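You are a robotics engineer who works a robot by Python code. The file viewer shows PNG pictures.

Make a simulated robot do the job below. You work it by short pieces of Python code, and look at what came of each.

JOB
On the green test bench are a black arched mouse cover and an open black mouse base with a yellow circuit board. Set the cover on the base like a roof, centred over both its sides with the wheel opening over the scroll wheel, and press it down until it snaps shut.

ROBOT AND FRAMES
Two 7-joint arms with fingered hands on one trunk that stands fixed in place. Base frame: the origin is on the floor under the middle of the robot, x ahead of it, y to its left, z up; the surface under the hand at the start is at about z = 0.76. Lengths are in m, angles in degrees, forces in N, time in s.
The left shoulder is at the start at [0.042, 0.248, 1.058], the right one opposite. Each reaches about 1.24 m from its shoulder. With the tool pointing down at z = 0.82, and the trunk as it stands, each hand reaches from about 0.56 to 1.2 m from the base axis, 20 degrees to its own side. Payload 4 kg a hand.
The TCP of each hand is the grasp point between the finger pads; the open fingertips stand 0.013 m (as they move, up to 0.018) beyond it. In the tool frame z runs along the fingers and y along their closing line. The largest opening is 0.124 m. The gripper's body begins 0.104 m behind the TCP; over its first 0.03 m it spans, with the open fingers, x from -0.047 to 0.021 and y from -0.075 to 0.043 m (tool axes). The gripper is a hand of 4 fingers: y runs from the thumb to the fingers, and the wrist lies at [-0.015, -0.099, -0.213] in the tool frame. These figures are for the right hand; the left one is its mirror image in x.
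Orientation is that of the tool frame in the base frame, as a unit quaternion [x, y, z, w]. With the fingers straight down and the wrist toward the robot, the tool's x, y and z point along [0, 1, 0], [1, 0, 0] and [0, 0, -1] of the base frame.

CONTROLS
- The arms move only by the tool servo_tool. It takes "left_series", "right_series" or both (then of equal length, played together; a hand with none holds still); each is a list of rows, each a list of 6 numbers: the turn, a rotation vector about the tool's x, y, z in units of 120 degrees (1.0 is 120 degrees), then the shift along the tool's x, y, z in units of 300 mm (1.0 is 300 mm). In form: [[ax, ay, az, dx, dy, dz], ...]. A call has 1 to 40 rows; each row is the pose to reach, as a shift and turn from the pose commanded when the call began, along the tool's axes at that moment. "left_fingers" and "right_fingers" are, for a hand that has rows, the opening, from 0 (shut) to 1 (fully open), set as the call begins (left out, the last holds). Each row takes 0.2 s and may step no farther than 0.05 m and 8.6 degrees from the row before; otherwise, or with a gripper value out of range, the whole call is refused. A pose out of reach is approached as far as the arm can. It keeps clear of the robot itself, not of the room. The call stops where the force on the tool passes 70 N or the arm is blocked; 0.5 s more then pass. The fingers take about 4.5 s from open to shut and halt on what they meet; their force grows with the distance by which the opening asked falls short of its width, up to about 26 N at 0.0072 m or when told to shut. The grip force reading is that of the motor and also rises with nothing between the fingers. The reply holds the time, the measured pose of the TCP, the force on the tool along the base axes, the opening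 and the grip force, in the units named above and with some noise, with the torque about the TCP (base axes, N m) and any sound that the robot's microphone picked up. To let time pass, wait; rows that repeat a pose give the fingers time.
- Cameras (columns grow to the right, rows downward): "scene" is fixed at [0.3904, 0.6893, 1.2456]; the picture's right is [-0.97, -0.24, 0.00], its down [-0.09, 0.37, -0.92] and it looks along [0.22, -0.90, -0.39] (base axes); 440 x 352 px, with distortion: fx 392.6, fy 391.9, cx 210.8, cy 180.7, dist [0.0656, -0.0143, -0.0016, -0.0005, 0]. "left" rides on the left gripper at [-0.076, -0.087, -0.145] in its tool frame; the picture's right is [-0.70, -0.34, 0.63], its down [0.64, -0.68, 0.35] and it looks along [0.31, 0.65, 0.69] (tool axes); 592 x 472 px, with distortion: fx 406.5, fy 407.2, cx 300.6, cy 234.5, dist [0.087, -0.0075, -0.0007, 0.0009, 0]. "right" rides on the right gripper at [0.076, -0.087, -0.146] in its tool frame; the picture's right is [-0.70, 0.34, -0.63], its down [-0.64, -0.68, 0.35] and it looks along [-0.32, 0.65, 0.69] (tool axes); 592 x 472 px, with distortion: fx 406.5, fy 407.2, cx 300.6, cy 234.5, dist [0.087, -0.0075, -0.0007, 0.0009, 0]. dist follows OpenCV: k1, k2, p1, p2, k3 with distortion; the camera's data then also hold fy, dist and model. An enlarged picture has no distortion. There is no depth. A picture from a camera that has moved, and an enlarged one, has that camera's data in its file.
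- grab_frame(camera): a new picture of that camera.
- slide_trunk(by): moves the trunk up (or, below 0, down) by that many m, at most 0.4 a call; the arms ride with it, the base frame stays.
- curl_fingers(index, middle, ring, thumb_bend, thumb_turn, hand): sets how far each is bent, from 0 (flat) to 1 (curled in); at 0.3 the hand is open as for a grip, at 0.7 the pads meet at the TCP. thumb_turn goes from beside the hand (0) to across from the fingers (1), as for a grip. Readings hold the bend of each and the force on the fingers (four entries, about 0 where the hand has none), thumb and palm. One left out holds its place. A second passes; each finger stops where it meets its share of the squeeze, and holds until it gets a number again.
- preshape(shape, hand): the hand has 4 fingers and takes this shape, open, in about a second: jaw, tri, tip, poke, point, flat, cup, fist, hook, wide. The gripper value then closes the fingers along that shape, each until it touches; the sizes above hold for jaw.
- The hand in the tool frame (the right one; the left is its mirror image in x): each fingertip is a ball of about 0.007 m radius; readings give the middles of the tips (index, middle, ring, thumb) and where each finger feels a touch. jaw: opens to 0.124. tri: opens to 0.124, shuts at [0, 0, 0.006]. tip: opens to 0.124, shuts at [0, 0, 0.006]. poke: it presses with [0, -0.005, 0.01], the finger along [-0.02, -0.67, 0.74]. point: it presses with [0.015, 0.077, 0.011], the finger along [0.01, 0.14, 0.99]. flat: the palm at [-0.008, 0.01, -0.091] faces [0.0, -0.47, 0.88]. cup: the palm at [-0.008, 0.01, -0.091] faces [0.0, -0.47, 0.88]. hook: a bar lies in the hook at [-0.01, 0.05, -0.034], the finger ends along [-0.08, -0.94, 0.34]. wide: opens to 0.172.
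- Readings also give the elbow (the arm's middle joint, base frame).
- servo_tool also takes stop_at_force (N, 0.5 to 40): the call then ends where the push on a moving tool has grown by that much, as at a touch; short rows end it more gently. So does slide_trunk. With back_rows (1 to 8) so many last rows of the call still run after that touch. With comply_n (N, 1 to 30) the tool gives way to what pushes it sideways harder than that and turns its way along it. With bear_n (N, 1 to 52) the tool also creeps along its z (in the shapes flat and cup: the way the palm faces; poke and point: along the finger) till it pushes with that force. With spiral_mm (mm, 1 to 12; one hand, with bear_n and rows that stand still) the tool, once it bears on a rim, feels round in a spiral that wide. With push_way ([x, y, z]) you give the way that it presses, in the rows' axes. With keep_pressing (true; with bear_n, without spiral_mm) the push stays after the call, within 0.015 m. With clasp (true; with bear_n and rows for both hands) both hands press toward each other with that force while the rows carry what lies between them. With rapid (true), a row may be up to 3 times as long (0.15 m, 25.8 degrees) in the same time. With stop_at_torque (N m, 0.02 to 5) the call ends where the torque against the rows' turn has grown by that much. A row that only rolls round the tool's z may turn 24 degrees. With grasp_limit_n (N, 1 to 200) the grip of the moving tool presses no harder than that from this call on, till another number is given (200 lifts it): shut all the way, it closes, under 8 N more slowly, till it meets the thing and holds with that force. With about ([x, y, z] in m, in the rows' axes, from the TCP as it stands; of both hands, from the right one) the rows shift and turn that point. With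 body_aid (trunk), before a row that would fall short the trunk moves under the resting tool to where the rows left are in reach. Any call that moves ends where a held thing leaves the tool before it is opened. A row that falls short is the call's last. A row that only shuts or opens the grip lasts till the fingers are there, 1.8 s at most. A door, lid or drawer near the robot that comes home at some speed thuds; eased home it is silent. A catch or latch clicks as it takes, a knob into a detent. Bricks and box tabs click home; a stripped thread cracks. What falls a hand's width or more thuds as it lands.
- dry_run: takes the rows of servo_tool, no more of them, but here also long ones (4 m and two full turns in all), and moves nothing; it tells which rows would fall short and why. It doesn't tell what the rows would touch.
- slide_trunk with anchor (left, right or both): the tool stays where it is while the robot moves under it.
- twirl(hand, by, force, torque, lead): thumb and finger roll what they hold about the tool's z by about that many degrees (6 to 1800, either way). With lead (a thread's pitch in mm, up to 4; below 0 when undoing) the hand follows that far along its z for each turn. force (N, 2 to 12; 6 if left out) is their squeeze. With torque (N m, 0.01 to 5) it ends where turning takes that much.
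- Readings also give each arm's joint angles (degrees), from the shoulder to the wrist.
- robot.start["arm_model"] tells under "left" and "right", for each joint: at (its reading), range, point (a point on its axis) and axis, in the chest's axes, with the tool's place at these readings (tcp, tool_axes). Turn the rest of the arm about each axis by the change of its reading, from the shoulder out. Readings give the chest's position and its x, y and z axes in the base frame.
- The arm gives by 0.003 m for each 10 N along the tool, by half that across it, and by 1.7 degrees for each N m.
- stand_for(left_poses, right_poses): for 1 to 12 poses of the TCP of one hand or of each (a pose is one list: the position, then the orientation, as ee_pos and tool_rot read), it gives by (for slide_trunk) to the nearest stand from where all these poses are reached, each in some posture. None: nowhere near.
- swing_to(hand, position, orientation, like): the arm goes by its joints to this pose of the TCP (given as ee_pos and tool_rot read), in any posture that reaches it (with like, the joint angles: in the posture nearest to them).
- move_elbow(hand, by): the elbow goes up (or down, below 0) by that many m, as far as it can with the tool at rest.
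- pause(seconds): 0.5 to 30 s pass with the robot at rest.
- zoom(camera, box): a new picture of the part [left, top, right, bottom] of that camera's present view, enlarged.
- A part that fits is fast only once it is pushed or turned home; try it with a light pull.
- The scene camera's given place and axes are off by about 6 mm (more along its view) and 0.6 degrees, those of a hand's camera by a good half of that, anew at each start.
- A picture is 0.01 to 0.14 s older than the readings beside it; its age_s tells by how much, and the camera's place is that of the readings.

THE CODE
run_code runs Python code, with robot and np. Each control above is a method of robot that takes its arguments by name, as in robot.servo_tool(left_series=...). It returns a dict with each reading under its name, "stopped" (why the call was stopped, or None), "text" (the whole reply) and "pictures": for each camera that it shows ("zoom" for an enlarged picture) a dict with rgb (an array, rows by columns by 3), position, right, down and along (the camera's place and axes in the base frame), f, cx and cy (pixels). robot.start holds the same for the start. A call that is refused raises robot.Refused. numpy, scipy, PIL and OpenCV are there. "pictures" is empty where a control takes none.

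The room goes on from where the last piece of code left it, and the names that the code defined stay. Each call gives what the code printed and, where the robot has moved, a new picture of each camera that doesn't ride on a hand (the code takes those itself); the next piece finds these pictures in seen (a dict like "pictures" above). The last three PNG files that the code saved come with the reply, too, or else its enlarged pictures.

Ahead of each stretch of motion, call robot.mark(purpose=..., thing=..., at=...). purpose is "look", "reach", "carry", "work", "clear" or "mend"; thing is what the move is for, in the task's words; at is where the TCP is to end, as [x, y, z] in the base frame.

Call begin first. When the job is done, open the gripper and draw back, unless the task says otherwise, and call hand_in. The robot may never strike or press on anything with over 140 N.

Request:
begin()

```text
The code runs in /workdir/runs/start0.
clock: 0.0
left_ee_pos: [0.7614, 0.2292, 0.9528]
left_tool_rot: [0.707, 0.707, 0.0, 0.0]
left_wrist_force: [-0.1, -0.3, -0.4]
left_ft_torque: [-0.02, 0.02, 0.01]
left_grip_width: 0.1238
left_grasp_force: 0.1
left_shape: jaw
left_bend: [0.3, 0.3, 0.3, 0.3, 0.98]
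left_finger forces: [0.0, 0.0, 0.0, 0.1, 0.0, 0.0]
left_fingertips: [[-0.0085, 0.0691, 0.0049], [0.0086, 0.0694, 0.0045], [0.0258, 0.0699, -0.0003], [0.0003, -0.069, 0.001]]
left_joint angles: [66.7, 34.0, -31.4, 111.4, 41.4, -107.9, 39.6]
left_elbow: [0.4343, 0.5217, 0.846]
right_ee_pos: [0.8362, -0.3449, 1.0013]
right_tool_rot: [0.707, 0.708, -0.001, -0.001]
right_wrist_force: [0.2, 0.0, 0.3]
right_ft_torque: [0.01, -0.01, -0.02]
right_grip_width: 0.1238
right_grasp_force: 0.0
right_shape: jaw
right_bend: [0.3, 0.3, 0.3, 0.3, 0.98]
right_finger forces: [0.0, 0.0, 0.0, 0.0, 0.1, 0.0]
right_fingertips: [[0.0083, 0.0691, 0.0052], [-0.0086, 0.0692, 0.0053], [-0.0259, 0.0699, 0.0003], [-0.0005, -0.0692, 0.0013]]
right_joint angles: [87.3, 50.4, -54.8, 97.5, 60.7, -88.1, 38.2]
right_elbow: [0.3925, -0.6306, 1.008]
trunk travel left (down, up): [-0.222, 0.256]
chest position: [0.0091, -0.001, 1.0632]
chest axes: [[0.9867, -0.0001, -0.1624], [0.0002, 1.0, 0.0009], [0.1624, -0.0009, 0.9867]]
at 0 s; pictures: scene
```

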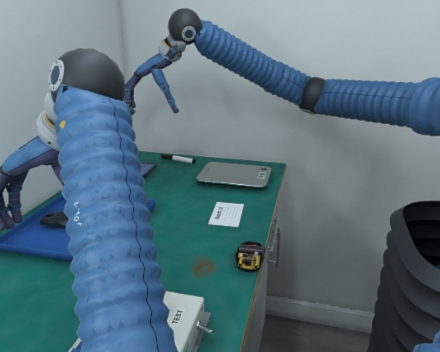

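```python
from PIL import Image
import cv2
print(robot.start.keys())
print(robot.start["arm_model"])
def save(p,name,scale=1):
    im=Image.fromarray(np.asarray(p['rgb']).astype(np.uint8))
    if scale!=1: im=im.resize((int(im.width*scale),int(im.height*scale)),Image.BICUBIC)
    im.save(name)
L0=robot.grab_frame(camera="left")['pictures']['left']
R0=robot.grab_frame(camera="right")['pictures']['right']
S0=robot.grab_frame(camera="scene")['pictures']['scene']
for p in (L0,R0,S0): print({k:v for k,v in p.items() if k!='rgb'})
save(L0,'L0.png',1.5);save(R0,'R0.png',1.5);save(S0,'S0.png',2.5)
```

```text
dict_keys(['stopped', 'text', 'clock', 'left_ee_pos', 'left_tool_rot', 'left_wrist_force', 'left_ft_torque', 'left_grip_width', 'left_grasp_force', 'left_shape', 'left_bend', 'left_finger forces', 'left_fingertips', 'left_joint angles', 'left_elbow', 'right_ee_pos', 'right_tool_rot', 'right_wrist_force', 'right_ft_torque', 'right_grip_width', 'right_grasp_force', 'right_shape', 'right_bend', 'right_finger forces', 'right_fingertips', 'right_joint angles', 'right_elbow', 'trunk travel left (down, up)', 'chest position', 'chest axes', 'pictures', 'arm_model'])
{'left': {'at': [66.7, 33.99, -31.39, 111.44, 41.36, -107.89, 39.57], 'range': [[-66.0, 170.0], [-23.0, 147.0], [-147.0, 147.0], [2.0, 144.0], [-164.0, 164.0], [-115.0, 115.0], [-172.0, 172.0]], 'point': [[0.0334, 0.1637, 0.0011], [0.0334, 0.249, 0.001], [0.1525, 0.3361, -0.0495], [0.4524, 0.5237, -0.1428], [0.5295, 0.4439, -0.0305], [0.621, 0.2462, 0.2126], [0.661, 0.2462, 0.1748]], 'axis': [[-0.0001, -1.0, 0.0008], [0.3901, 0.0007, 0.9208], [-0.7636, -0.5586, 0.3239], [0.2361, -0.7084, -0.6651], [-0.2804, 0.6057, -0.7447], [-0.4375, -0.7711, -0.4625], [-0.7269, 0.0006, 0.6868]], 'slides': [False, False, False, False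, False, False, False], 'tcp': [0.7544, 0.231, 0.019], 'tool_axes': [[0.0001, 1.0, -0.0007], [0.9859, 0.0, 0.1672], [0.1672, -0.0007, -0.9859]]}, 'right': {'at': [87.3, 50.38, -54.81, 97.51, 60.65, -88.12, 38.16], 'range': [[-66.0, 170.0], [-23.0, 147.0], [-147.0, 147.0], [2.0, 144.0], [-164.0, 164.0], [-115.0, 115.0], [-172.0, 172.0]], 'point': [[0.0334, -0.1618, 0.0014], [0.0333, -0.2472, 0.0015], [0.1327, -0.3673, -0.0025], [0.3885, -0.6287, 0.0083], [0.5013, -0.5592, 0.0942], [0.6853, -0.3576, 0.2731], [0.7253, -0.3577, 0.2353]], 'axis': [[-0.0001, -1.0, 0.0008], [-0.0411, -0.0008, -0.9992], [0.637, -0.7704, -0.0255], [-0.41, -0.3667, 0.8351], [0.5639, 0.6178, 0.5481], [0.424, -0.7861, 0.4498], [0.7269, -0.0009, -0.6867]], 'slides': [False, False, False, False, False, False, False], 'tcp': [0.8187, -0.3428, 0.0794], 'tool_axes': [[0.0005, 1.0, -0.0009], [0.9859, -0.0003, 0.1672], [0.1672, -0.0009, -0.9859]]}}
{'position': array([0.6763, 0.1514, 1.0985]), 'right': array([-0.3387, -0.6951, -0.6341]), 'down': array([-0.6821,  0.6457, -0.3435]), 'along': array([ 0.6482,  0.3161, -0.6928]), 'f': 406.5, 'cx': 300.6, 'cy': 234.5, 'fy': 407.2, 'dist': array([ 0.087 , -0.0075, -0.0007,  0.0009,  0.    ]), 'model': 'radial', 'age_s': 0.038}
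{'position': array([ 0.749 , -0.2681,  1.1463]), 'right': array([ 0.3373, -0.6962,  0.6337]), 'down': array([-0.6835, -0.644 , -0.3437]), 'along': array([ 0.6474, -0.3172, -0.693 ]), 'f': 406.5, 'cx': 300.6, 'cy': 234.5, 'fy': 407.2, 'dist': array([ 0.087 , -0.0075, -0.0007,  0.0009,  0.    ]), 'model': 'radial', 'age_s': 0.04}
{'position': array([0.3904, 0.6893, 1.2456]), 'right': array([-0.9711, -0.2386,  0.    ]), 'down': array([-0.092 ,  0.3742, -0.9228]), 'along': array([ 0.2202, -0.8961, -0.3853]), 'f': 392.6, 'cx': 210.8, 'cy': 180.7, 'fy': 391.9, 'dist': array([ 0.0656, -0.0143, -0.0016, -0.0005,  0.    ]), 'model': 'radial', 'age_s': 0.043}
at 0 s; pictures: L0.png, R0.png, S0.png
```

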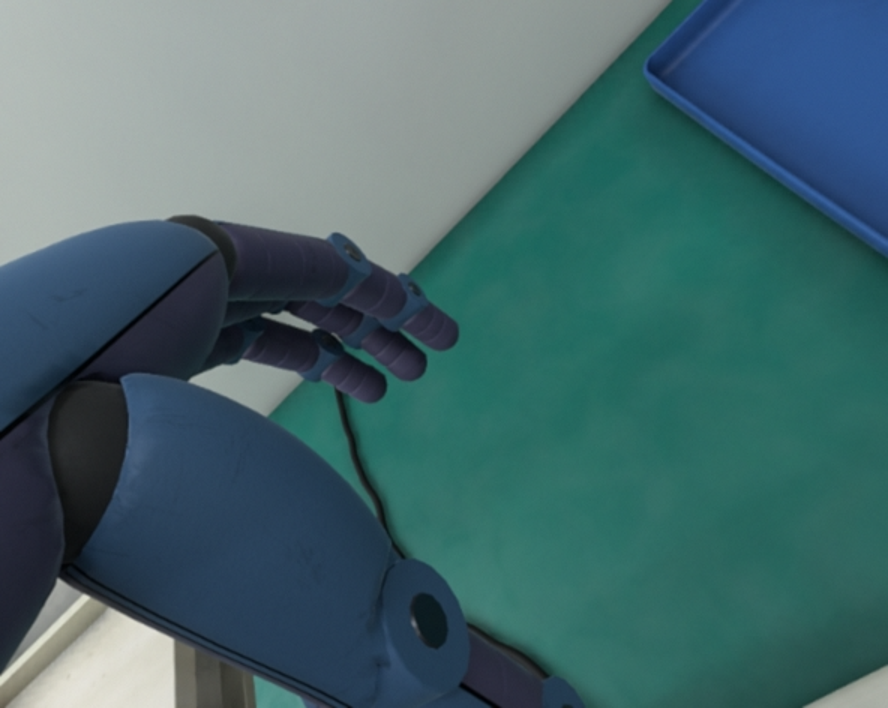

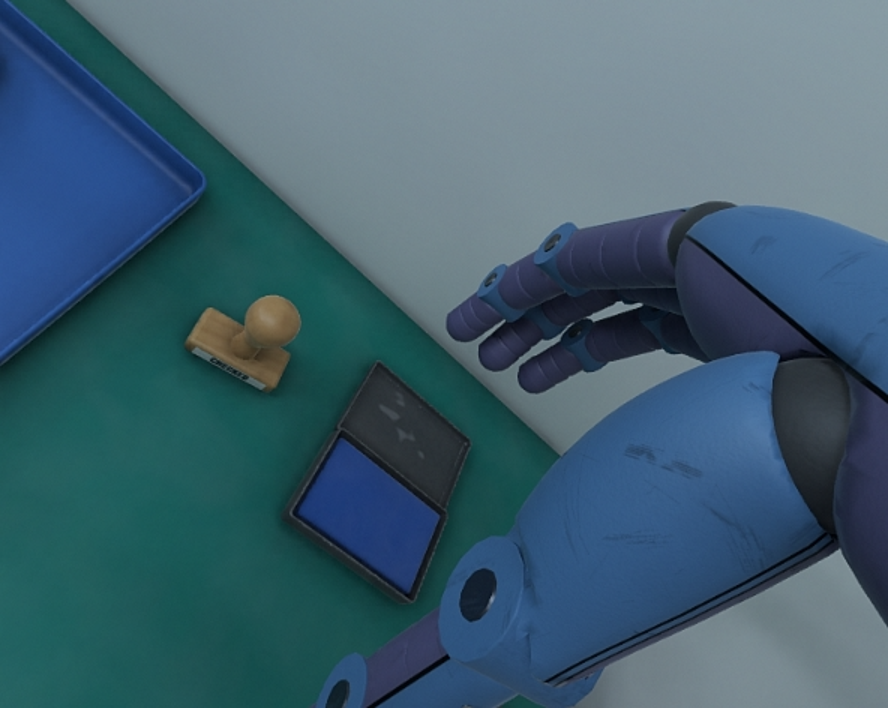

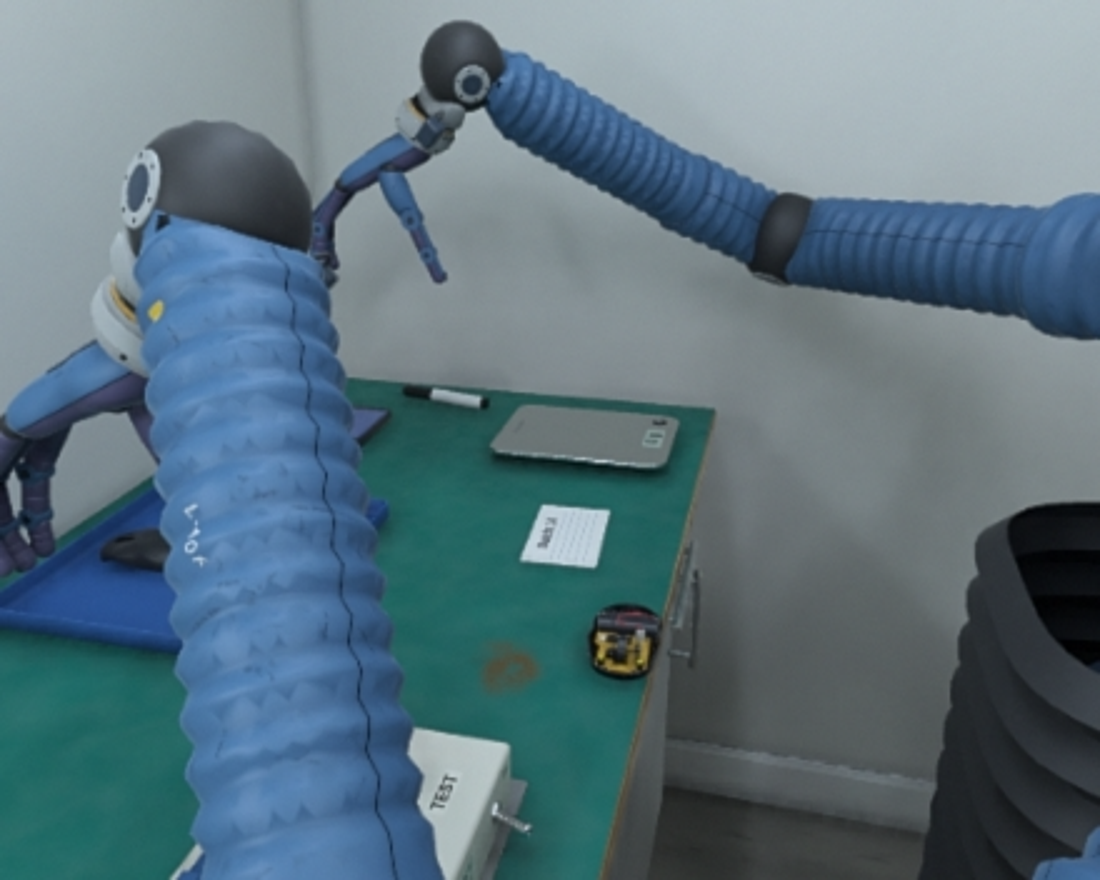

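```python
def ray(p,u,v):
    fx=p['f'];fy=p.get('fy',fx)
    d=p.get('dist',None)
    if d is not None and np.any(np.asarray(d)!=0):
        K=np.array([[fx,0,p['cx']],[0,fy,p['cy']],[0,0,1.]])
        x,y=cv2.undistortPoints(np.array([[[u,v]]],float),K,np.asarray(d,float))[0,0]
    else:
        x=(u-p['cx'])/fx;y=(v-p['cy'])/fy
    r=np.asarray(p['right'])*x+np.asarray(p['down'])*y+np.asarray(p['along'])
    return np.asarray(p['position']),r/np.linalg.norm(r)
def onz(p,u,v,z):
    o,r=ray(p,u,v);return o+r*(z-o[2])/r[2]
def proj(p,P):
    P=np.atleast_2d(P)-np.asarray(p['position'])
    x=P@p['right']/(P@p['along']);y=P@p['down']/(P@p['along'])
    d=p.get('dist',None)
    if d is not None:
        k1,k2,p1,p2,k3=d;r2=x*x+y*y;s=1+k1*r2+k2*r2*r2+k3*r2**3
        x,y=x*s+2*p1*x*y+p2*(r2+2*x*x),y*s+p1*(r2+2*y*y)+2*p2*x*y
    return np.c_[p['f']*x+p['cx'],p.get('fy',p['f'])*y+p['cy']]
Zb=robot.zoom(camera="scene",box=[220,230,280,280])['pictures']['zoom']
Zc=robot.zoom(camera="scene",box=[20,190,90,250])['pictures']['zoom']
for p in (Zb,Zc): print(p['rgb'].shape,{k:v for k,v in p.items() if k!='rgb'})
save(Zb,'Zb.png',2);save(Zc,'Zc.png',2)
print(onz(S0,250,258,0.77),onz(S0,60,222,0.775),onz(S0,41,221,0.775))
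for uv in [(286,164),(243,350),(0,247),(153,203)]: print(onz(S0,*uv,0.76))
print(onz(L0,647/1.5,68/1.5,0.775),onz(R0,204/1.5,182/1.5,0.775))
```

```text
(351, 440, 3) {'position': array([0.3904, 0.6893, 1.2456]), 'right': array([-0.9711, -0.2386,  0.    ]), 'down': array([-0.092 ,  0.3742, -0.9228]), 'along': array([ 0.2202, -0.8961, -0.3853]), 'f': 2757.9, 'cx': -54.9, 'cy': -346.2, 'age_s': 0.043}
(351, 440, 3) {'position': array([0.3904, 0.6893, 1.2456]), 'right': array([-0.9711, -0.2386,  0.    ]), 'down': array([-0.092 ,  0.3742, -0.9228]), 'along': array([ 0.2202, -0.8961, -0.3853]), 'f': 2305.8, 'cx': 1123.7, 'cy': -54.7, 'age_s': 0.043}
[ 0.47876762 -0.0205695   0.77      ] [ 0.95674458 -0.05908284  0.775     ] [ 1.00466977 -0.05297584  0.775     ]
[ 0.44445692 -0.65413248  0.76      ]
[0.4538493  0.21907142 0.76      ]
[1.03599408 0.05138909 0.76      ]
[ 0.78718829 -0.24222253  0.76      ]
[1.05024867 0.06637308 0.775     ] [ 1.05416532 -0.20924393  0.775     ]
at 0 s; pictures: Zb.png, Zc.png
```

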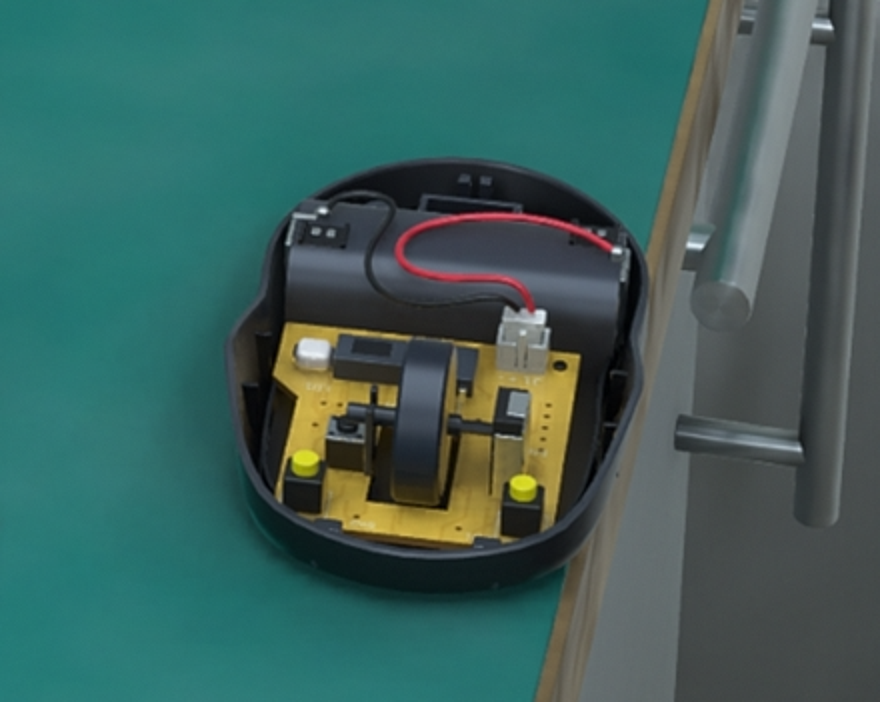

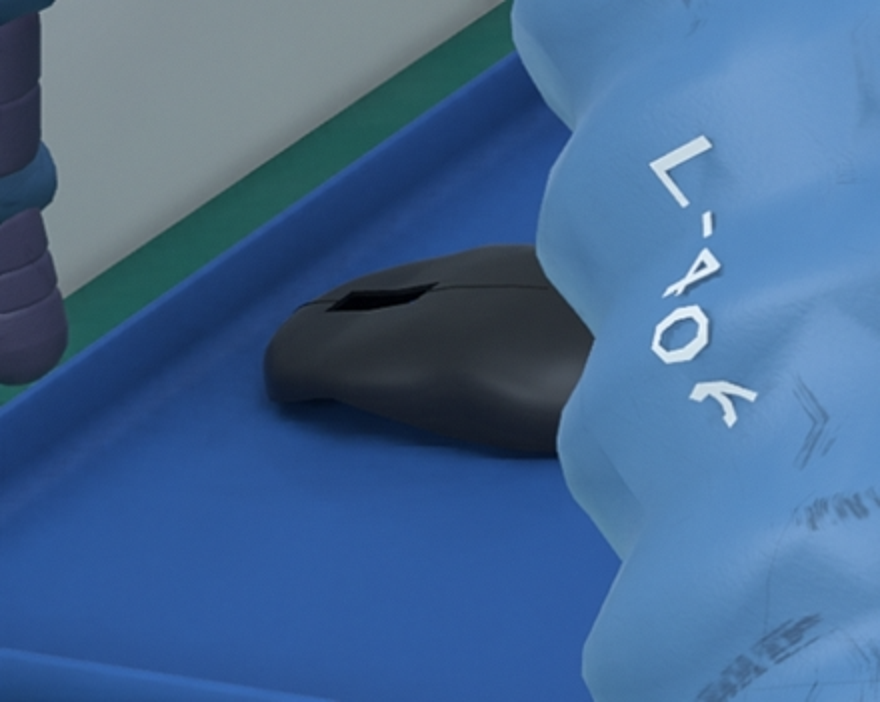

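```python
from scipy.spatial.transform import Rotation as Rot, Slerp
Rdown=Rot.from_matrix(np.array([[0,1,0],[1,0,0],[0,0,-1.]]).T)
def Ryaw(a): return Rot.from_euler('z',a,degrees=True)*Rdown
def pose(p,R): return [float(x) for x in p]+[float(x) for x in R.as_quat()]
for h in ('left','right'):
    for name,p in (('pick',[0.955,-0.06,0.78]),('place',[0.48,-0.02,0.79]),('above',[0.48,-0.02,0.86])):
        for a in (-90,0,90,180):
            try:
                r=robot.stand_for(**{h+'_poses':[pose(p,Ryaw(a))]})
                print(h,name,a,r['text'][:200].replace('\n',' | '))
            except Exception as e: print(h,name,a,'EX',e)
```

```text
left pick -90 by: -0.2
left pick 0 by: -0.2
left pick 90 by: -0.2
left pick 180 by: None
left place -90 by: 0.0
left place 0 by: 0.0
left place 90 by: 0.0
left place 180 by: 0.0
left above -90 by: 0.0
left above 0 by: 0.0
left above 90 by: 0.0
left above 180 by: 0.0
right pick -90 by: -0.2
right pick 0 by: -0.1
right pick 90 by: -0.2
right pick 180 by: None
right place -90 by: 0.0
right place 0 by: 0.0
right place 90 by: 0.0
right place 180 by: 0.0
right above -90 by: 0.0
right above 0 by: 0.0
right above 90 by: 0.0
right above 180 by: 0.0
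at 0 s; pictures: scene
```

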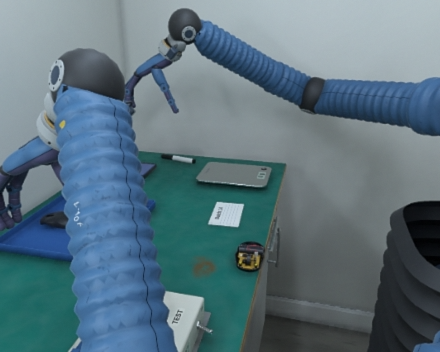

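```python
AM=robot.start['arm_model']
def fk(h,q,chest_p,chest_A):
    m=AM[h];T=np.eye(4);pts=[]
    for i in range(7):
        a=np.array(m['axis'][i]);a/=np.linalg.norm(a);p=np.array(m['point'][i])
        pts.append(T[:3,:3]@p+T[:3,3])
        R=Rot.from_rotvec(a*np.radians(q[i]-m['at'][i])).as_matrix()
        Ti=np.eye(4);Ti[:3,:3]=R;Ti[:3,3]=p-R@p;T=T@Ti
    C=np.array(chest_A).T
    P=C@(T[:3,:3]@np.array(m['tcp'])+T[:3,3])+chest_p
    Rm=C@T[:3,:3]@np.array(m['tool_axes']).T
    return P,Rm,np.array(pts)@C.T+chest_p
st=robot.start
P,Rm,pts=fk('left',st['left_joint angles'],np.array(st['chest position']),st['chest axes']);print(P,Rm,pts)
print(np.linalg.norm(pts[3]-pts[1]),np.linalg.norm(pts[5]-pts[3]))
def row(p0,R0_,p,R):
    return [float(x) for x in np.r_[np.degrees((R0_.inv()*R).as_rotvec())/120, R0_.inv().apply(np.asarray(p)-p0)/0.3]]
def line(pa,Ra,pb,Rb,n,ease=False):
    s=Slerp([0,1],Rot.concatenate([Ra,Rb]));out=[]
    for t in np.arange(1,n+1)/n:
        if ease: t=t*t*(3-2*t)
        out.append((np.asarray(pa)*(1-t)+np.asarray(pb)*t,s(min(t,1.))))
    return out
pL=np.array(st['left_ee_pos']);RL=Rot.from_quat(st['left_tool_rot'])
path=line(pL,RL,[0.955,-0.06,0.88],Ryaw(-90),12)+line([0.955,-0.06,0.88],Ryaw(-90),[0.955,-0.06,0.78],Ryaw(-90),3)+line([0.955,-0.06,0.88],Ryaw(-90),[0.48,-0.02,0.86],Ryaw(0),12)+line([0.48,-0.02,0.86],Ryaw(0),[0.48,-0.02,0.78],Ryaw(0),3)
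print(robot.dry_run(left_series=[row(pL,RL,*x) for x in path])['text'])
pR=np.array(st['right_ee_pos']);RR=Rot.from_quat(st['right_tool_rot'])
for a in (90,-90):
    path=line(pR,RR,[0.955,-0.06,0.88],Ryaw(a),12)+line([0.955,-0.06,0.88],Ryaw(a),[0.955,-0.06,0.78],Ryaw(a),3)+line([0.955,-0.06,0.88],Ryaw(a),[0.48,-0.02,0.86],Ryaw(a+90),12)+line([0.48,-0.02,0.86],Ryaw(a+90),[0.48,-0.02,0.78],Ryaw(a+90),3)
    print(a,robot.dry_run(right_series=[row(pR,RR,*x) for x in path])['text'])
```

```text
[0.75666785 0.23003873 0.95938421] [[-3.74058949e-04  9.99945700e-01  3.71658242e-03]
 [ 1.00000058e+00  3.11567857e-04 -2.04604103e-04]
 [-1.84468867e-04  3.71669998e-03 -9.99946377e-01]] [[0.04226716 0.16269567 1.05900854]
 [0.04226798 0.24799576 1.05898664]
 [0.15158732 0.33515187 0.98990297]
 [0.43235736 0.52285587 0.84932203]
 [0.52675597 0.4429869  0.9474695 ]
 [0.65672187 0.24510223 1.1721965 ]
 [0.69000079 0.24513433 1.12836496]]
0.5212264946280715 0.4813880403320495
every row is in reach
left fingertips at the last pose, as now bent (base frame): [[0.549, -0.027, 0.776], [0.549, -0.01, 0.776], [0.55, 0.007, 0.781], [0.411, -0.019, 0.78]]
90 every row is in reach
right fingertips at the last pose, as now bent (base frame): [[0.411, -0.026, 0.775], [0.411, -0.009, 0.775], [0.41, 0.008, 0.78], [0.549, -0.018, 0.779]]
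-90 every row is in reach
right fingertips at the last pose, as now bent (base frame): [[0.549, -0.01, 0.775], [0.549, -0.027, 0.775], [0.55, -0.044, 0.78], [0.411, -0.018, 0.779]]
at 0 s; pictures: scene
```

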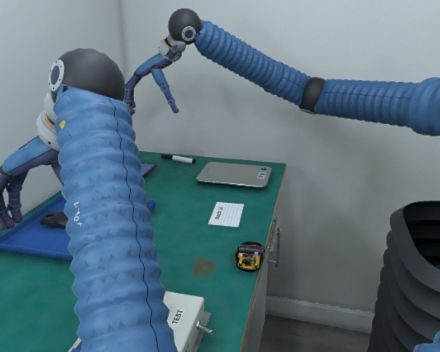

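```python
cmd={'left':(pL.copy(),RL),'right':(pR.copy(),RR)}
last={}
def brief(r,h='left'):
    R=Rot.from_quat(r[h+'_tool_rot'])
    print('t',r['clock'],'stopped',r['stopped'],'pos',r[h+'_ee_pos'],'rot(xyz)',np.round((R*Rdown.inv()).as_euler('xyz',degrees=True),2),'F',r[h+'_wrist_force'],'T',r[h+'_ft_torque'],'w',r[h+'_grip_width'],'g',r[h+'_grasp_force'],'ff',r[h+'_finger forces'])
def go(path,h='left',fingers=None,**kw):
    p0,R0_=cmd[h]
    a={h+'_series':[row(p0,R0_,*x) for x in path]}
    if fingers is not None: a[h+'_fingers']=fingers
    r=robot.servo_tool(**a,**kw)
    if r['stopped'] is None: cmd[h]=(np.array(path[-1][0],float),path[-1][1])
    else: cmd[h]=(np.array(r[h+'_ee_pos']),Rot.from_quat(r[h+'_tool_rot']))
    last['r']=r;brief(r,h);return r
Zb_list=[Zb]+[robot.zoom(camera="scene",box=[220,230,280,280])['pictures']['zoom'] for _ in range(3)]
tgt=np.array([0.955,-0.06,0.885])
robot.mark(purpose="reach",thing="black arched mouse cover",at=[0.955,-0.06,0.78])
r=go(line(*cmd['left'],tgt,Ryaw(-90),18,ease=True))
print(r['text'])
L1=robot.grab_frame(camera="left")['pictures']['left']
Zc1=robot.zoom(camera="scene",box=[30,190,105,250])['pictures']['zoom']
save(L1,'L1.png',1.5);save(Zc1,'Zc1.png',2)
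```

```text
t 3.7 stopped stopped in row 12 (left hand): the arm was blocked (forearm on something outside); the commanded pose is now the measured one pos [0.8811, 0.0617, 0.9115] rot(xyz) [-4.000e-02  2.500e-01 -5.425e+01] F [-0.8, -0.3, 0.0] T [-0.03, -0.01, -0.02] w 0.1238 g 0.1 ff [0.1, 0.0, 0.0, 0.0, 0.0, 0.1]
clock: 3.7
left_ee_pos: [0.8811, 0.0617, 0.9115]
left_tool_rot: [0.952, 0.307, -0.001, -0.002]
left_wrist_force: [-0.8, -0.3, 0.0]
left_ft_torque: [-0.03, -0.01, -0.02]
left_grip_width: 0.1238
left_grasp_force: 0.1
left_shape: jaw
left_bend: [0.3, 0.3, 0.3, 0.3, 0.98]
left_finger forces: [0.1, 0.0, 0.0, 0.0, 0.0, 0.1]
left_fingertips: [[-0.0085, 0.0691, 0.0049], [0.0086, 0.0694, 0.0045], [0.0258, 0.0699, -0.0003], [0.0003, -0.069, 0.001]]
left_joint angles: [76.6, 22.0, -43.7, 83.2, 66.6, -85.0, -8.9]
left_elbow: [0.5068, 0.4206, 0.8966]
right_ee_pos: [0.8357, -0.3449, 1.0018]
right_tool_rot: [0.707, 0.708, 0.0, -0.001]
right_wrist_force: [-0.7, 0.0, -0.2]
right_ft_torque: [-0.05, 0.01, 0.03]
right_grip_width: 0.1238
right_grasp_force: 0.0
right_shape: jaw
right_bend: [0.3, 0.3, 0.3, 0.3, 0.98]
right_finger forces: [0.1, 0.1, 0.1, 0.0, 0.1, 0.0]
right_fingertips: [[0.0083, 0.0691, 0.0052], [-0.0086, 0.0692, 0.0053], [-0.0259, 0.0699, 0.0003], [-0.0005, -0.0692, 0.0013]]
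right_joint angles: [87.3, 50.3, -54.7, 97.6, 60.7, -88.3, 38.2]
right_elbow: [0.3925, -0.6306, 1.008]
left joints allow a turn about the tool's z of: [150.0, -190.0]
the left forearm leant on something, up to 44 N
trunk travel left (down, up): [-0.222, 0.256]
chest position: [0.0113, -0.0024, 1.0632]
chest axes: [[0.9867, 0.0, -0.1628], [0.0002, 1.0, 0.0016], [0.1628, -0.0016, 0.9867]]
hardest press of base, trunk or arm so far: 33 N
stops so far: 1
stopped in row 12 (left hand): the arm was blocked (forearm on something outside); the commanded pose is now the measured one
at 4 s; hardest press of base, trunk or arm so far: 33 N; pictures: scene, L1.png, Zc1.png
```

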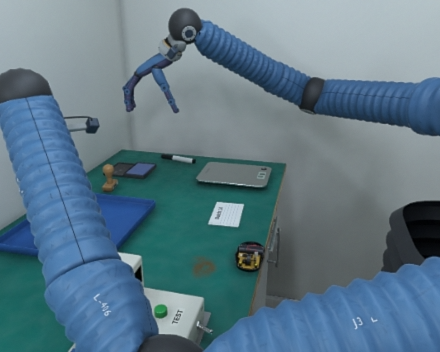

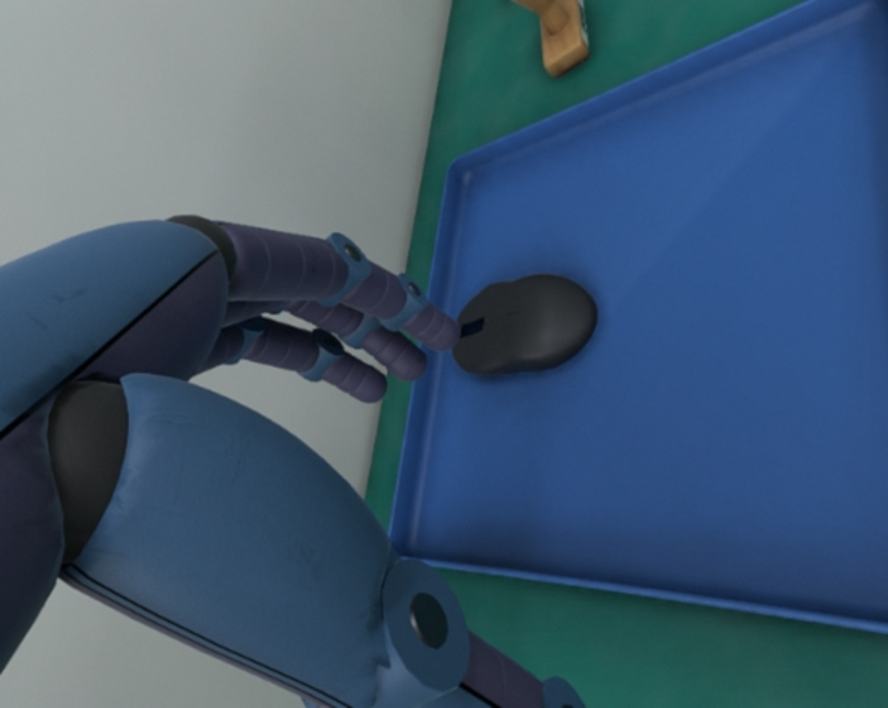

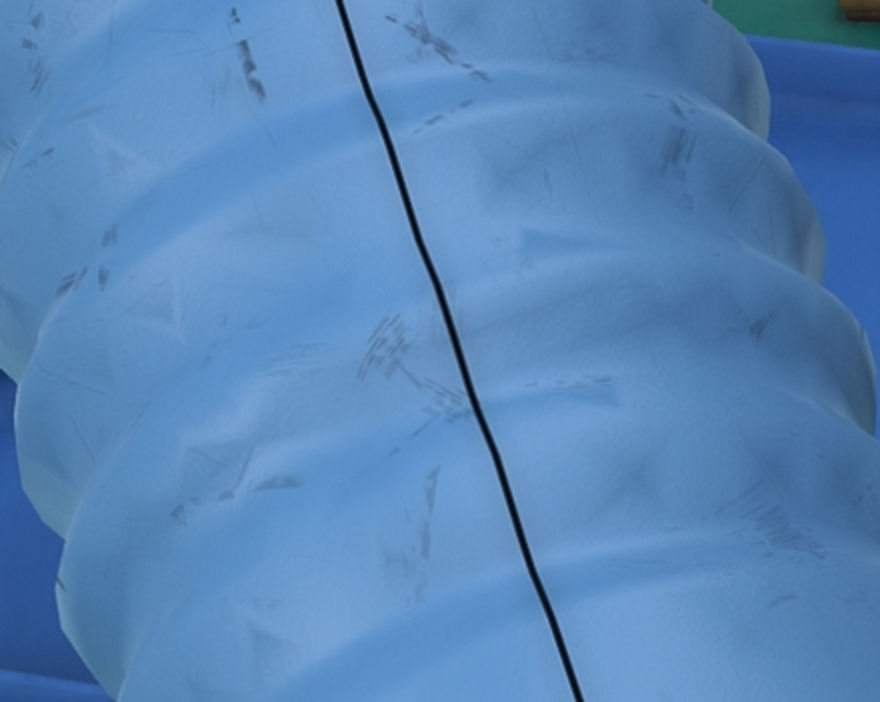

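```python
S1=robot.grab_frame(camera="scene")['pictures']['scene']
Zf=robot.zoom(camera="scene",box=[60,225,230,352])['pictures']['zoom']
save(S1,'S1.png',2.5);save(Zf,'Zf.png',2)
r=last['r']
P,Rm,pts=fk('left',r['left_joint angles'],np.array(r['chest position']),r['chest axes']);print(P,pts)
for z in (0.85,0.9,0.95,1.0): print(z,onz(S1,141,256,z))
for z in (0.76,0.8,0.82,0.84): print(z,onz(S1,204,298,z),onz(S1,210,313,z))
```

```text
[0.87836657 0.06126528 0.91873649] [[0.0444676  0.16129824 1.05910977]
 [0.04447373 0.2465984  1.05914569]
 [0.17816992 0.30499455 1.00403392]
 [0.50900968 0.41793782 0.89618073]
 [0.6320271  0.34333576 0.96119984]
 [0.8320714  0.15003527 1.13202549]
 [0.85153955 0.12327403 1.08804853]]
0.85 [0.65402615 0.13870688 0.85      ]
0.9 [0.62070636 0.2082965  0.9       ]
0.95 [0.58738658 0.27788613 0.95      ]
1.0 [0.55406679 0.34747575 1.        ]
0.76 [0.54445127 0.11533375 0.76      ] [0.52399448 0.15135959 0.76      ]
0.8 [0.53176171 0.16261268 0.8       ] [0.51298999 0.19567099 0.8       ]
0.82 [0.52541693 0.18625215 0.82      ] [0.50748774 0.21782669 0.82      ]
0.84 [0.51907215 0.20989161 0.84      ] [0.5019855  0.23998239 0.84      ]
at 4 s; hardest press of base, trunk or arm so far: 33 N; pictures: S1.png, Zf.png
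```

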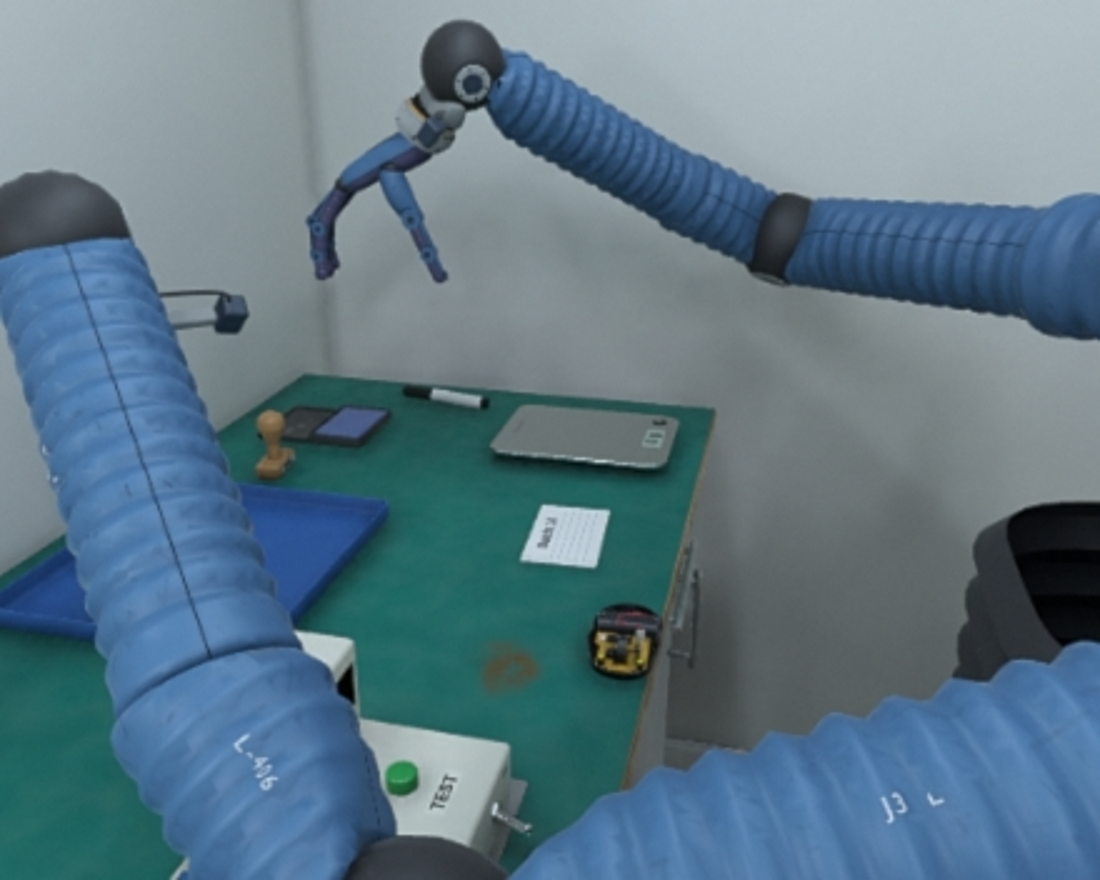

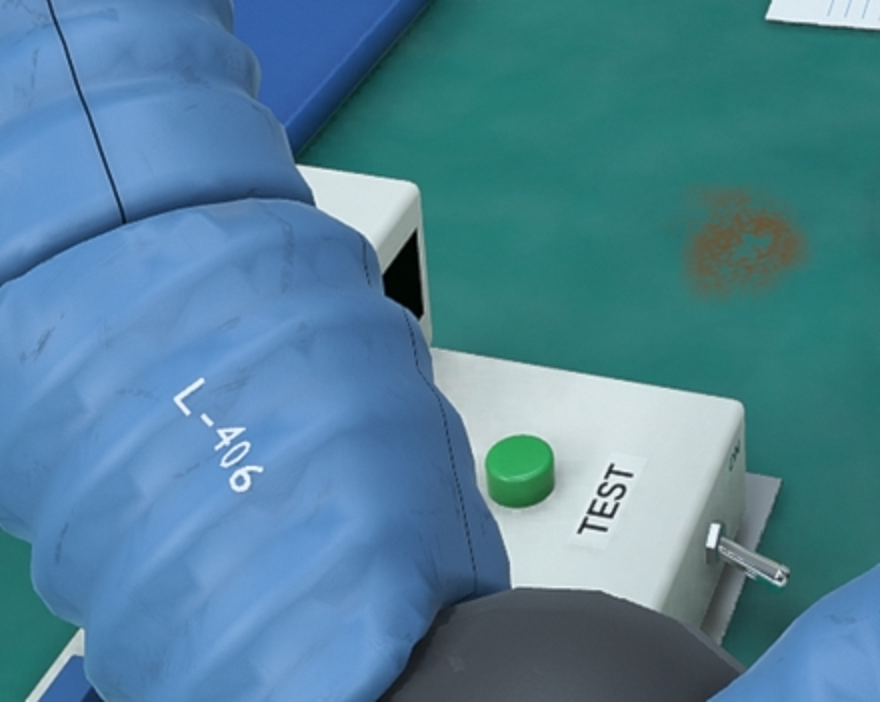

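```python
L1z=robot.zoom(camera="left",box=[285,165,415,270])['pictures']['zoom']
robot.mark(purpose="mend",thing="left forearm clear of the test fixture",at=[float(x) for x in cmd['left'][0]])
r=robot.move_elbow(hand="left",by=0.33);last['r']=r
print(r['text'])
S2=robot.grab_frame(camera="scene")['pictures']['scene']
save(S2,'S2.png',2.5);save(L1z,'L1z.png',1.5)
```

```text
clock: 6.4
left_ee_pos: [0.8818, 0.0625, 0.9119]
left_tool_rot: [0.952, 0.305, -0.001, 0.001]
left_wrist_force: [-0.6, 0.3, 0.7]
left_ft_torque: [0.01, 0.03, 0.02]
left_grip_width: 0.1238
left_grasp_force: 0.0
left_shape: jaw
left_bend: [0.3, 0.3, 0.3, 0.3, 0.98]
left_finger forces: [0.1, 0.0, 0.1, 0.1, 0.0, 0.0]
left_fingertips: [[-0.0085, 0.0691, 0.0049], [0.0086, 0.0694, 0.0045], [0.0258, 0.0699, -0.0003], [0.0003, -0.069, 0.001]]
left_joint angles: [122.1, 28.8, -118.5, 83.2, 119.7, -40.0, -11.7]
left_elbow: [0.4811, 0.4702, 1.2293]
right_ee_pos: [0.8358, -0.3453, 1.0018]
right_tool_rot: [0.707, 0.708, 0.0, -0.001]
right_wrist_force: [0.9, 0.5, 1.2]
right_ft_torque: [-0.03, 0.04, 0.02]
right_grip_width: 0.1238
right_grasp_force: 0.0
right_shape: jaw
right_bend: [0.3, 0.3, 0.3, 0.3, 0.98]
right_finger forces: [0.1, 0.0, 0.0, 0.0, 0.1, 0.0]
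right_fingertips: [[0.0083, 0.0691, 0.0052], [-0.0086, 0.0692, 0.0053], [-0.0259, 0.0699, 0.0003], [-0.0005, -0.0692, 0.0013]]
right_joint angles: [87.2, 50.4, -54.7, 97.5, 60.7, -88.2, 38.2]
right_elbow: [0.3939, -0.6283, 1.0056]
trunk travel left (down, up): [-0.222, 0.256]
chest position: [0.0097, -0.0018, 1.063]
chest axes: [[0.9868, 0.0004, -0.1619], [-0.0002, 1.0, 0.0012], [0.1619, -0.0011, 0.9868]]
hardest press of base, trunk or arm so far: 33 N
stops so far: 1
at 6 s; hardest press of base, trunk or arm so far: 33 N; pictures: scene, S2.png, L1z.png
```

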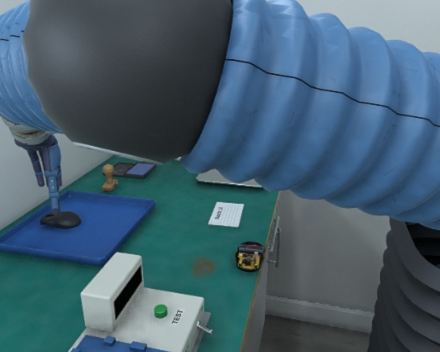

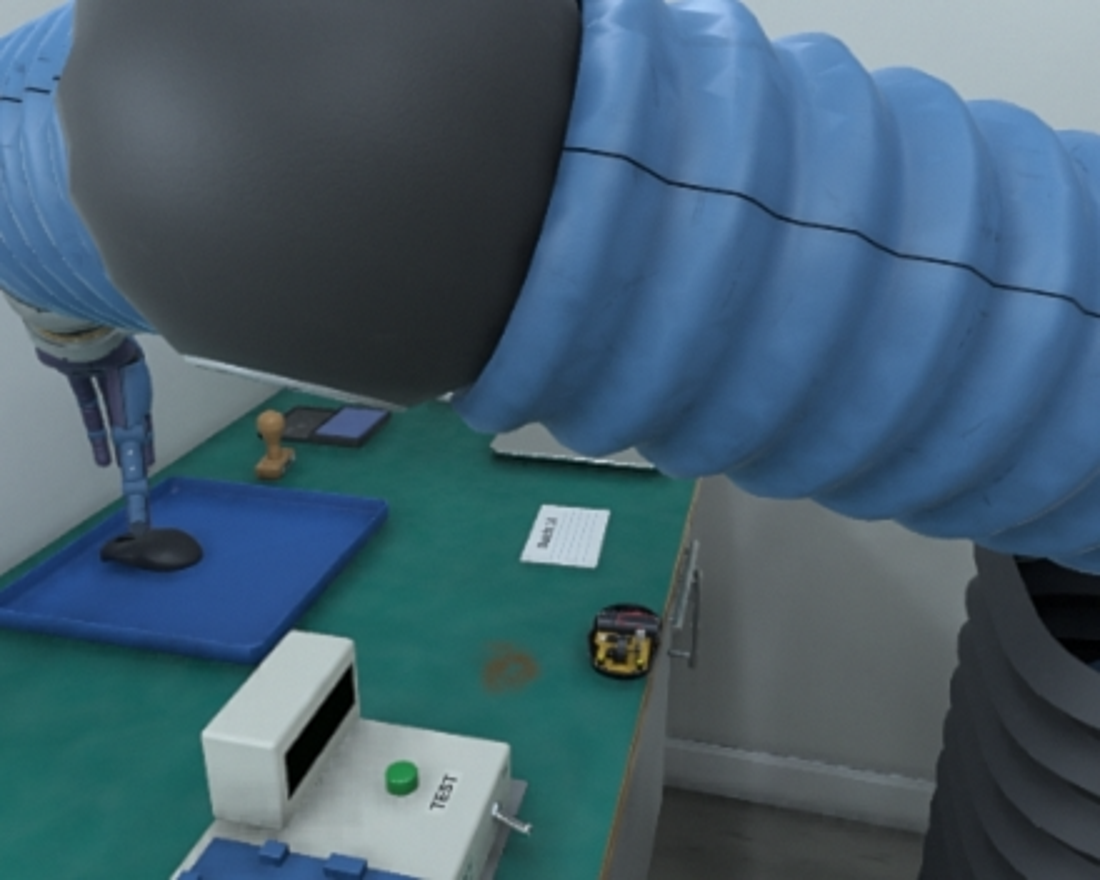

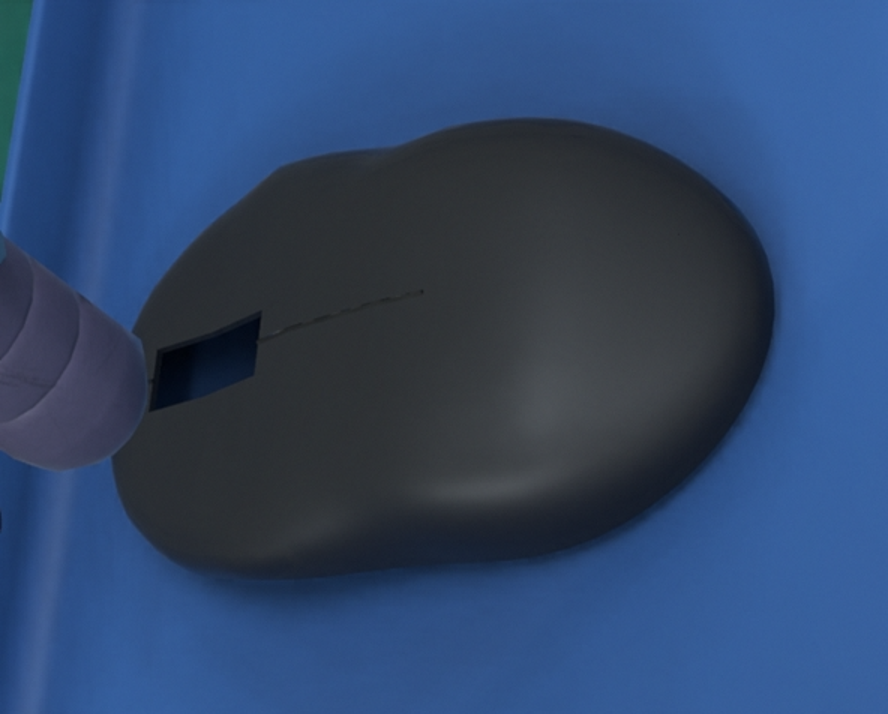

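```python
def zoomavg(cam,box,n=3):
    ps=[robot.zoom(camera=cam,box=box)['pictures']['zoom'] for _ in range(n)]
    p=dict(ps[0]);p['rgb']=np.mean([np.asarray(q['rgb'],float) for q in ps],0)
    for k in ('position','right','down','along'): p[k]=np.mean([q[k] for q in ps],0)
    return p
def gam(p,g=0.6):
    q=dict(p);q['rgb']=np.clip(255*(np.asarray(p['rgb'],float)/255)**g,0,255);return q
Zc2=zoomavg('scene',[32,198,92,246])
L2=robot.grab_frame(camera="left")['pictures']['left']
L2z=zoomavg('left',[285,165,415,270])
save(gam(Zc2),'Zc2.png',2.5);save(gam(L2z),'L2z.png',2)
def tri(obs):
    A=np.zeros((3,3));b=np.zeros(3);rs=[]
    for p,u,v in obs:
        o,d=ray(p,u,v);M=np.eye(3)-np.outer(d,d);A+=M;b+=M@o;rs.append((o,M))
    X=np.linalg.solve(A,b);return X,[round(float(np.linalg.norm(M@(X-o))*1000),2) for o,M in rs]
```

```text
at 6 s; hardest press of base, trunk or arm so far: 33 N; pictures: Zc2.png, L2z.png
```

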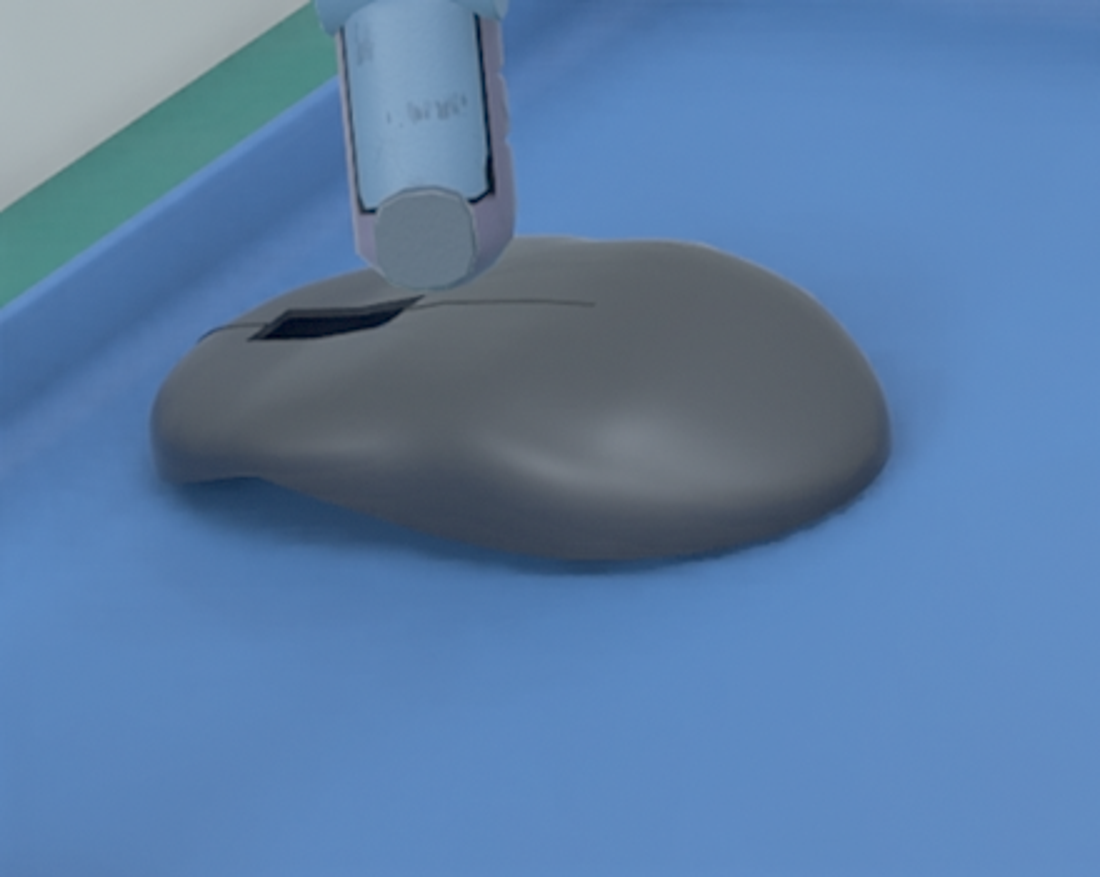

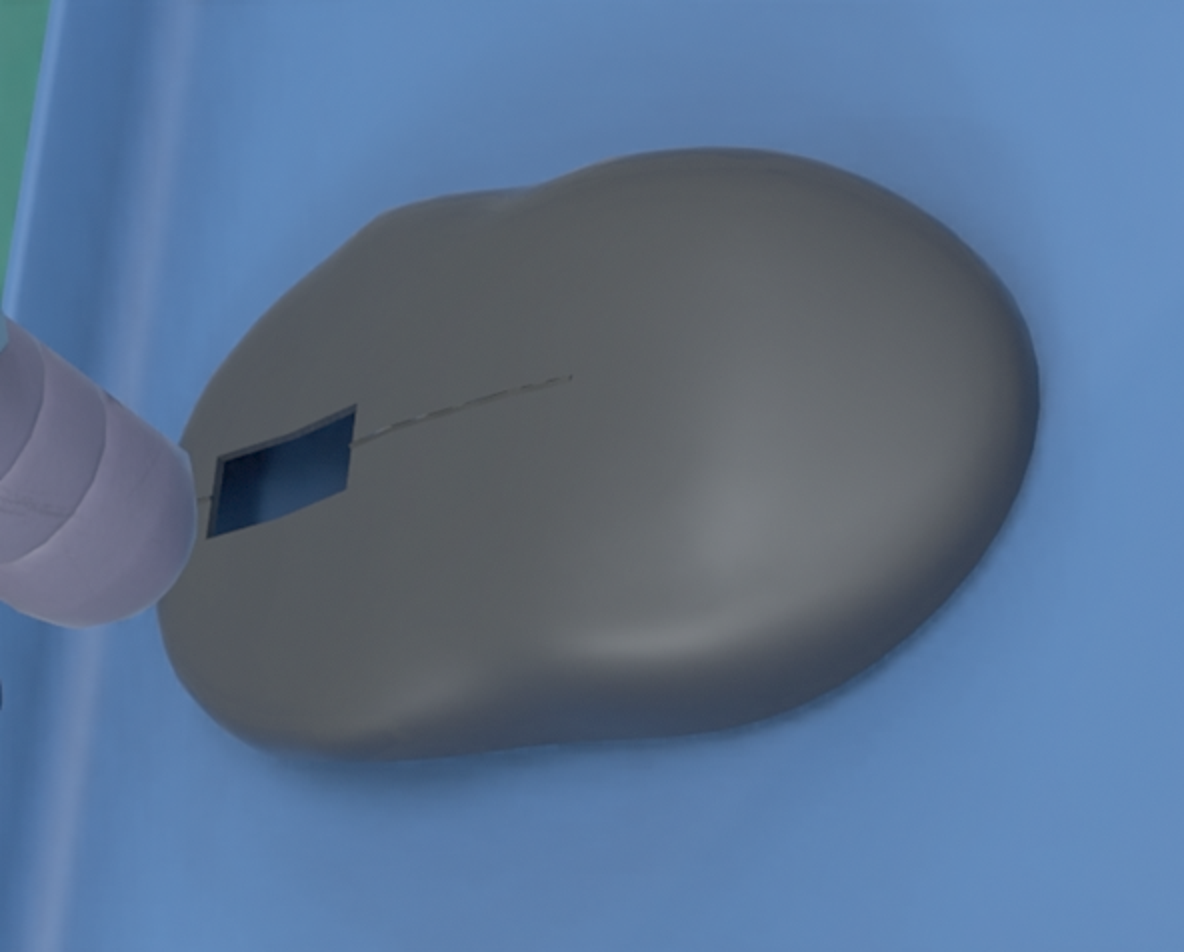

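```python
# features: FL, FR, RL, RR corners of opening (L = mouse's left = +y now), seam end
fS={'FL':(247,341),'FR':(287,309),'RL':(386,323),'RR':(423,295),'E':(595,304)}
fL2={'FL':(206,539),'FR':(218,457),'RL':(346,489),'RR':(357,404),'E':(572,377)}
for k in fS:
    print(k,tri([(Zc2,fS[k][0]/2.5,fS[k][1]/2.5),(L2z,fL2[k][0]/2,fL2[k][1]/2)]))
print(onz(L2z,1040/2,400/2,0.768))
print('tray corner',tri([(L0,647/1.5,68/1.5),(L1,390/1.5,555/1.5)]),tri([(R0,204/1.5,182/1.5),(L1,450/1.5,162/1.5),(S2,168/2.5,478/2.5)]))
```

```text
FL (array([ 1.00247943, -0.05836561,  0.78768341]), [7.18, 7.18])
FR (array([ 1.00268493, -0.06779481,  0.78759884]), [7.03, 7.03])
RL (array([ 0.98093138, -0.05899739,  0.79235962]), [7.22, 7.22])
RR (array([ 0.98201505, -0.06901085,  0.79124588]), [7.06, 7.06])
E (array([ 0.95376642, -0.06608969,  0.79422422]), [7.29, 7.29])
[ 0.92627746 -0.0672157   0.768     ]
tray corner (array([1.01978443, 0.07535624, 0.80577513]), [3.68, 3.68]) (array([ 1.04211667, -0.21100087,  0.7848048 ]), [3.08, 6.43, 8.8])
at 6 s; hardest press of base, trunk or arm so far: 33 N; pictures: none, as the robot has not moved
```

```python
r2=last['r']
Zh2=zoomavg('scene',[15,160,90,220])
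robot.mark(purpose="reach",thing="black arched mouse cover",at=[0.96,-0.066,0.78])
r=go(line(*cmd['left'],[0.958,-0.066,0.855],Ryaw(-87),10,ease=True))
r3=r
print(r['left_elbow'],r['left_joint angles'])
L3=robot.grab_frame(camera="left")['pictures']['left']
c=proj(L3,[0.97,-0.066,0.78])[0];print(c)
L3z=zoomavg('left',[int(c[0]-100),min(int(c[1]-80),312),int(c[0]+100),min(int(c[1]+80),472)])
Zc3=zoomavg('scene',[32,198,92,246])
Zh3=zoomavg('scene',[10,145,100,217])
save(L3,'L3.png',1.5);save(gam(L3z),'L3z.png',2);save(gam(Zh3),'Zh3.png',2.5)
```

```text
t 9.6 stopped None pos [0.9572, -0.0632, 0.858] rot(xyz) [  0.34  -0.24 -87.02] F [0.8, -0.1, -0.2] T [0.02, 0.0, 0.01] w 0.1238 g 0.0 ff [0.1, 0.0, 0.0, 0.1, 0.0, 0.0]
[0.5603, 0.3077, 1.1011] [104.2, 10.4, -99.8, 49.1, 130.2, -63.2, -57.5]
[388.11899295 360.50920069]
at 10 s; hardest press of base, trunk or arm so far: 33 N; pictures: scene, L3.png, L3z.png, Zh3.png
```

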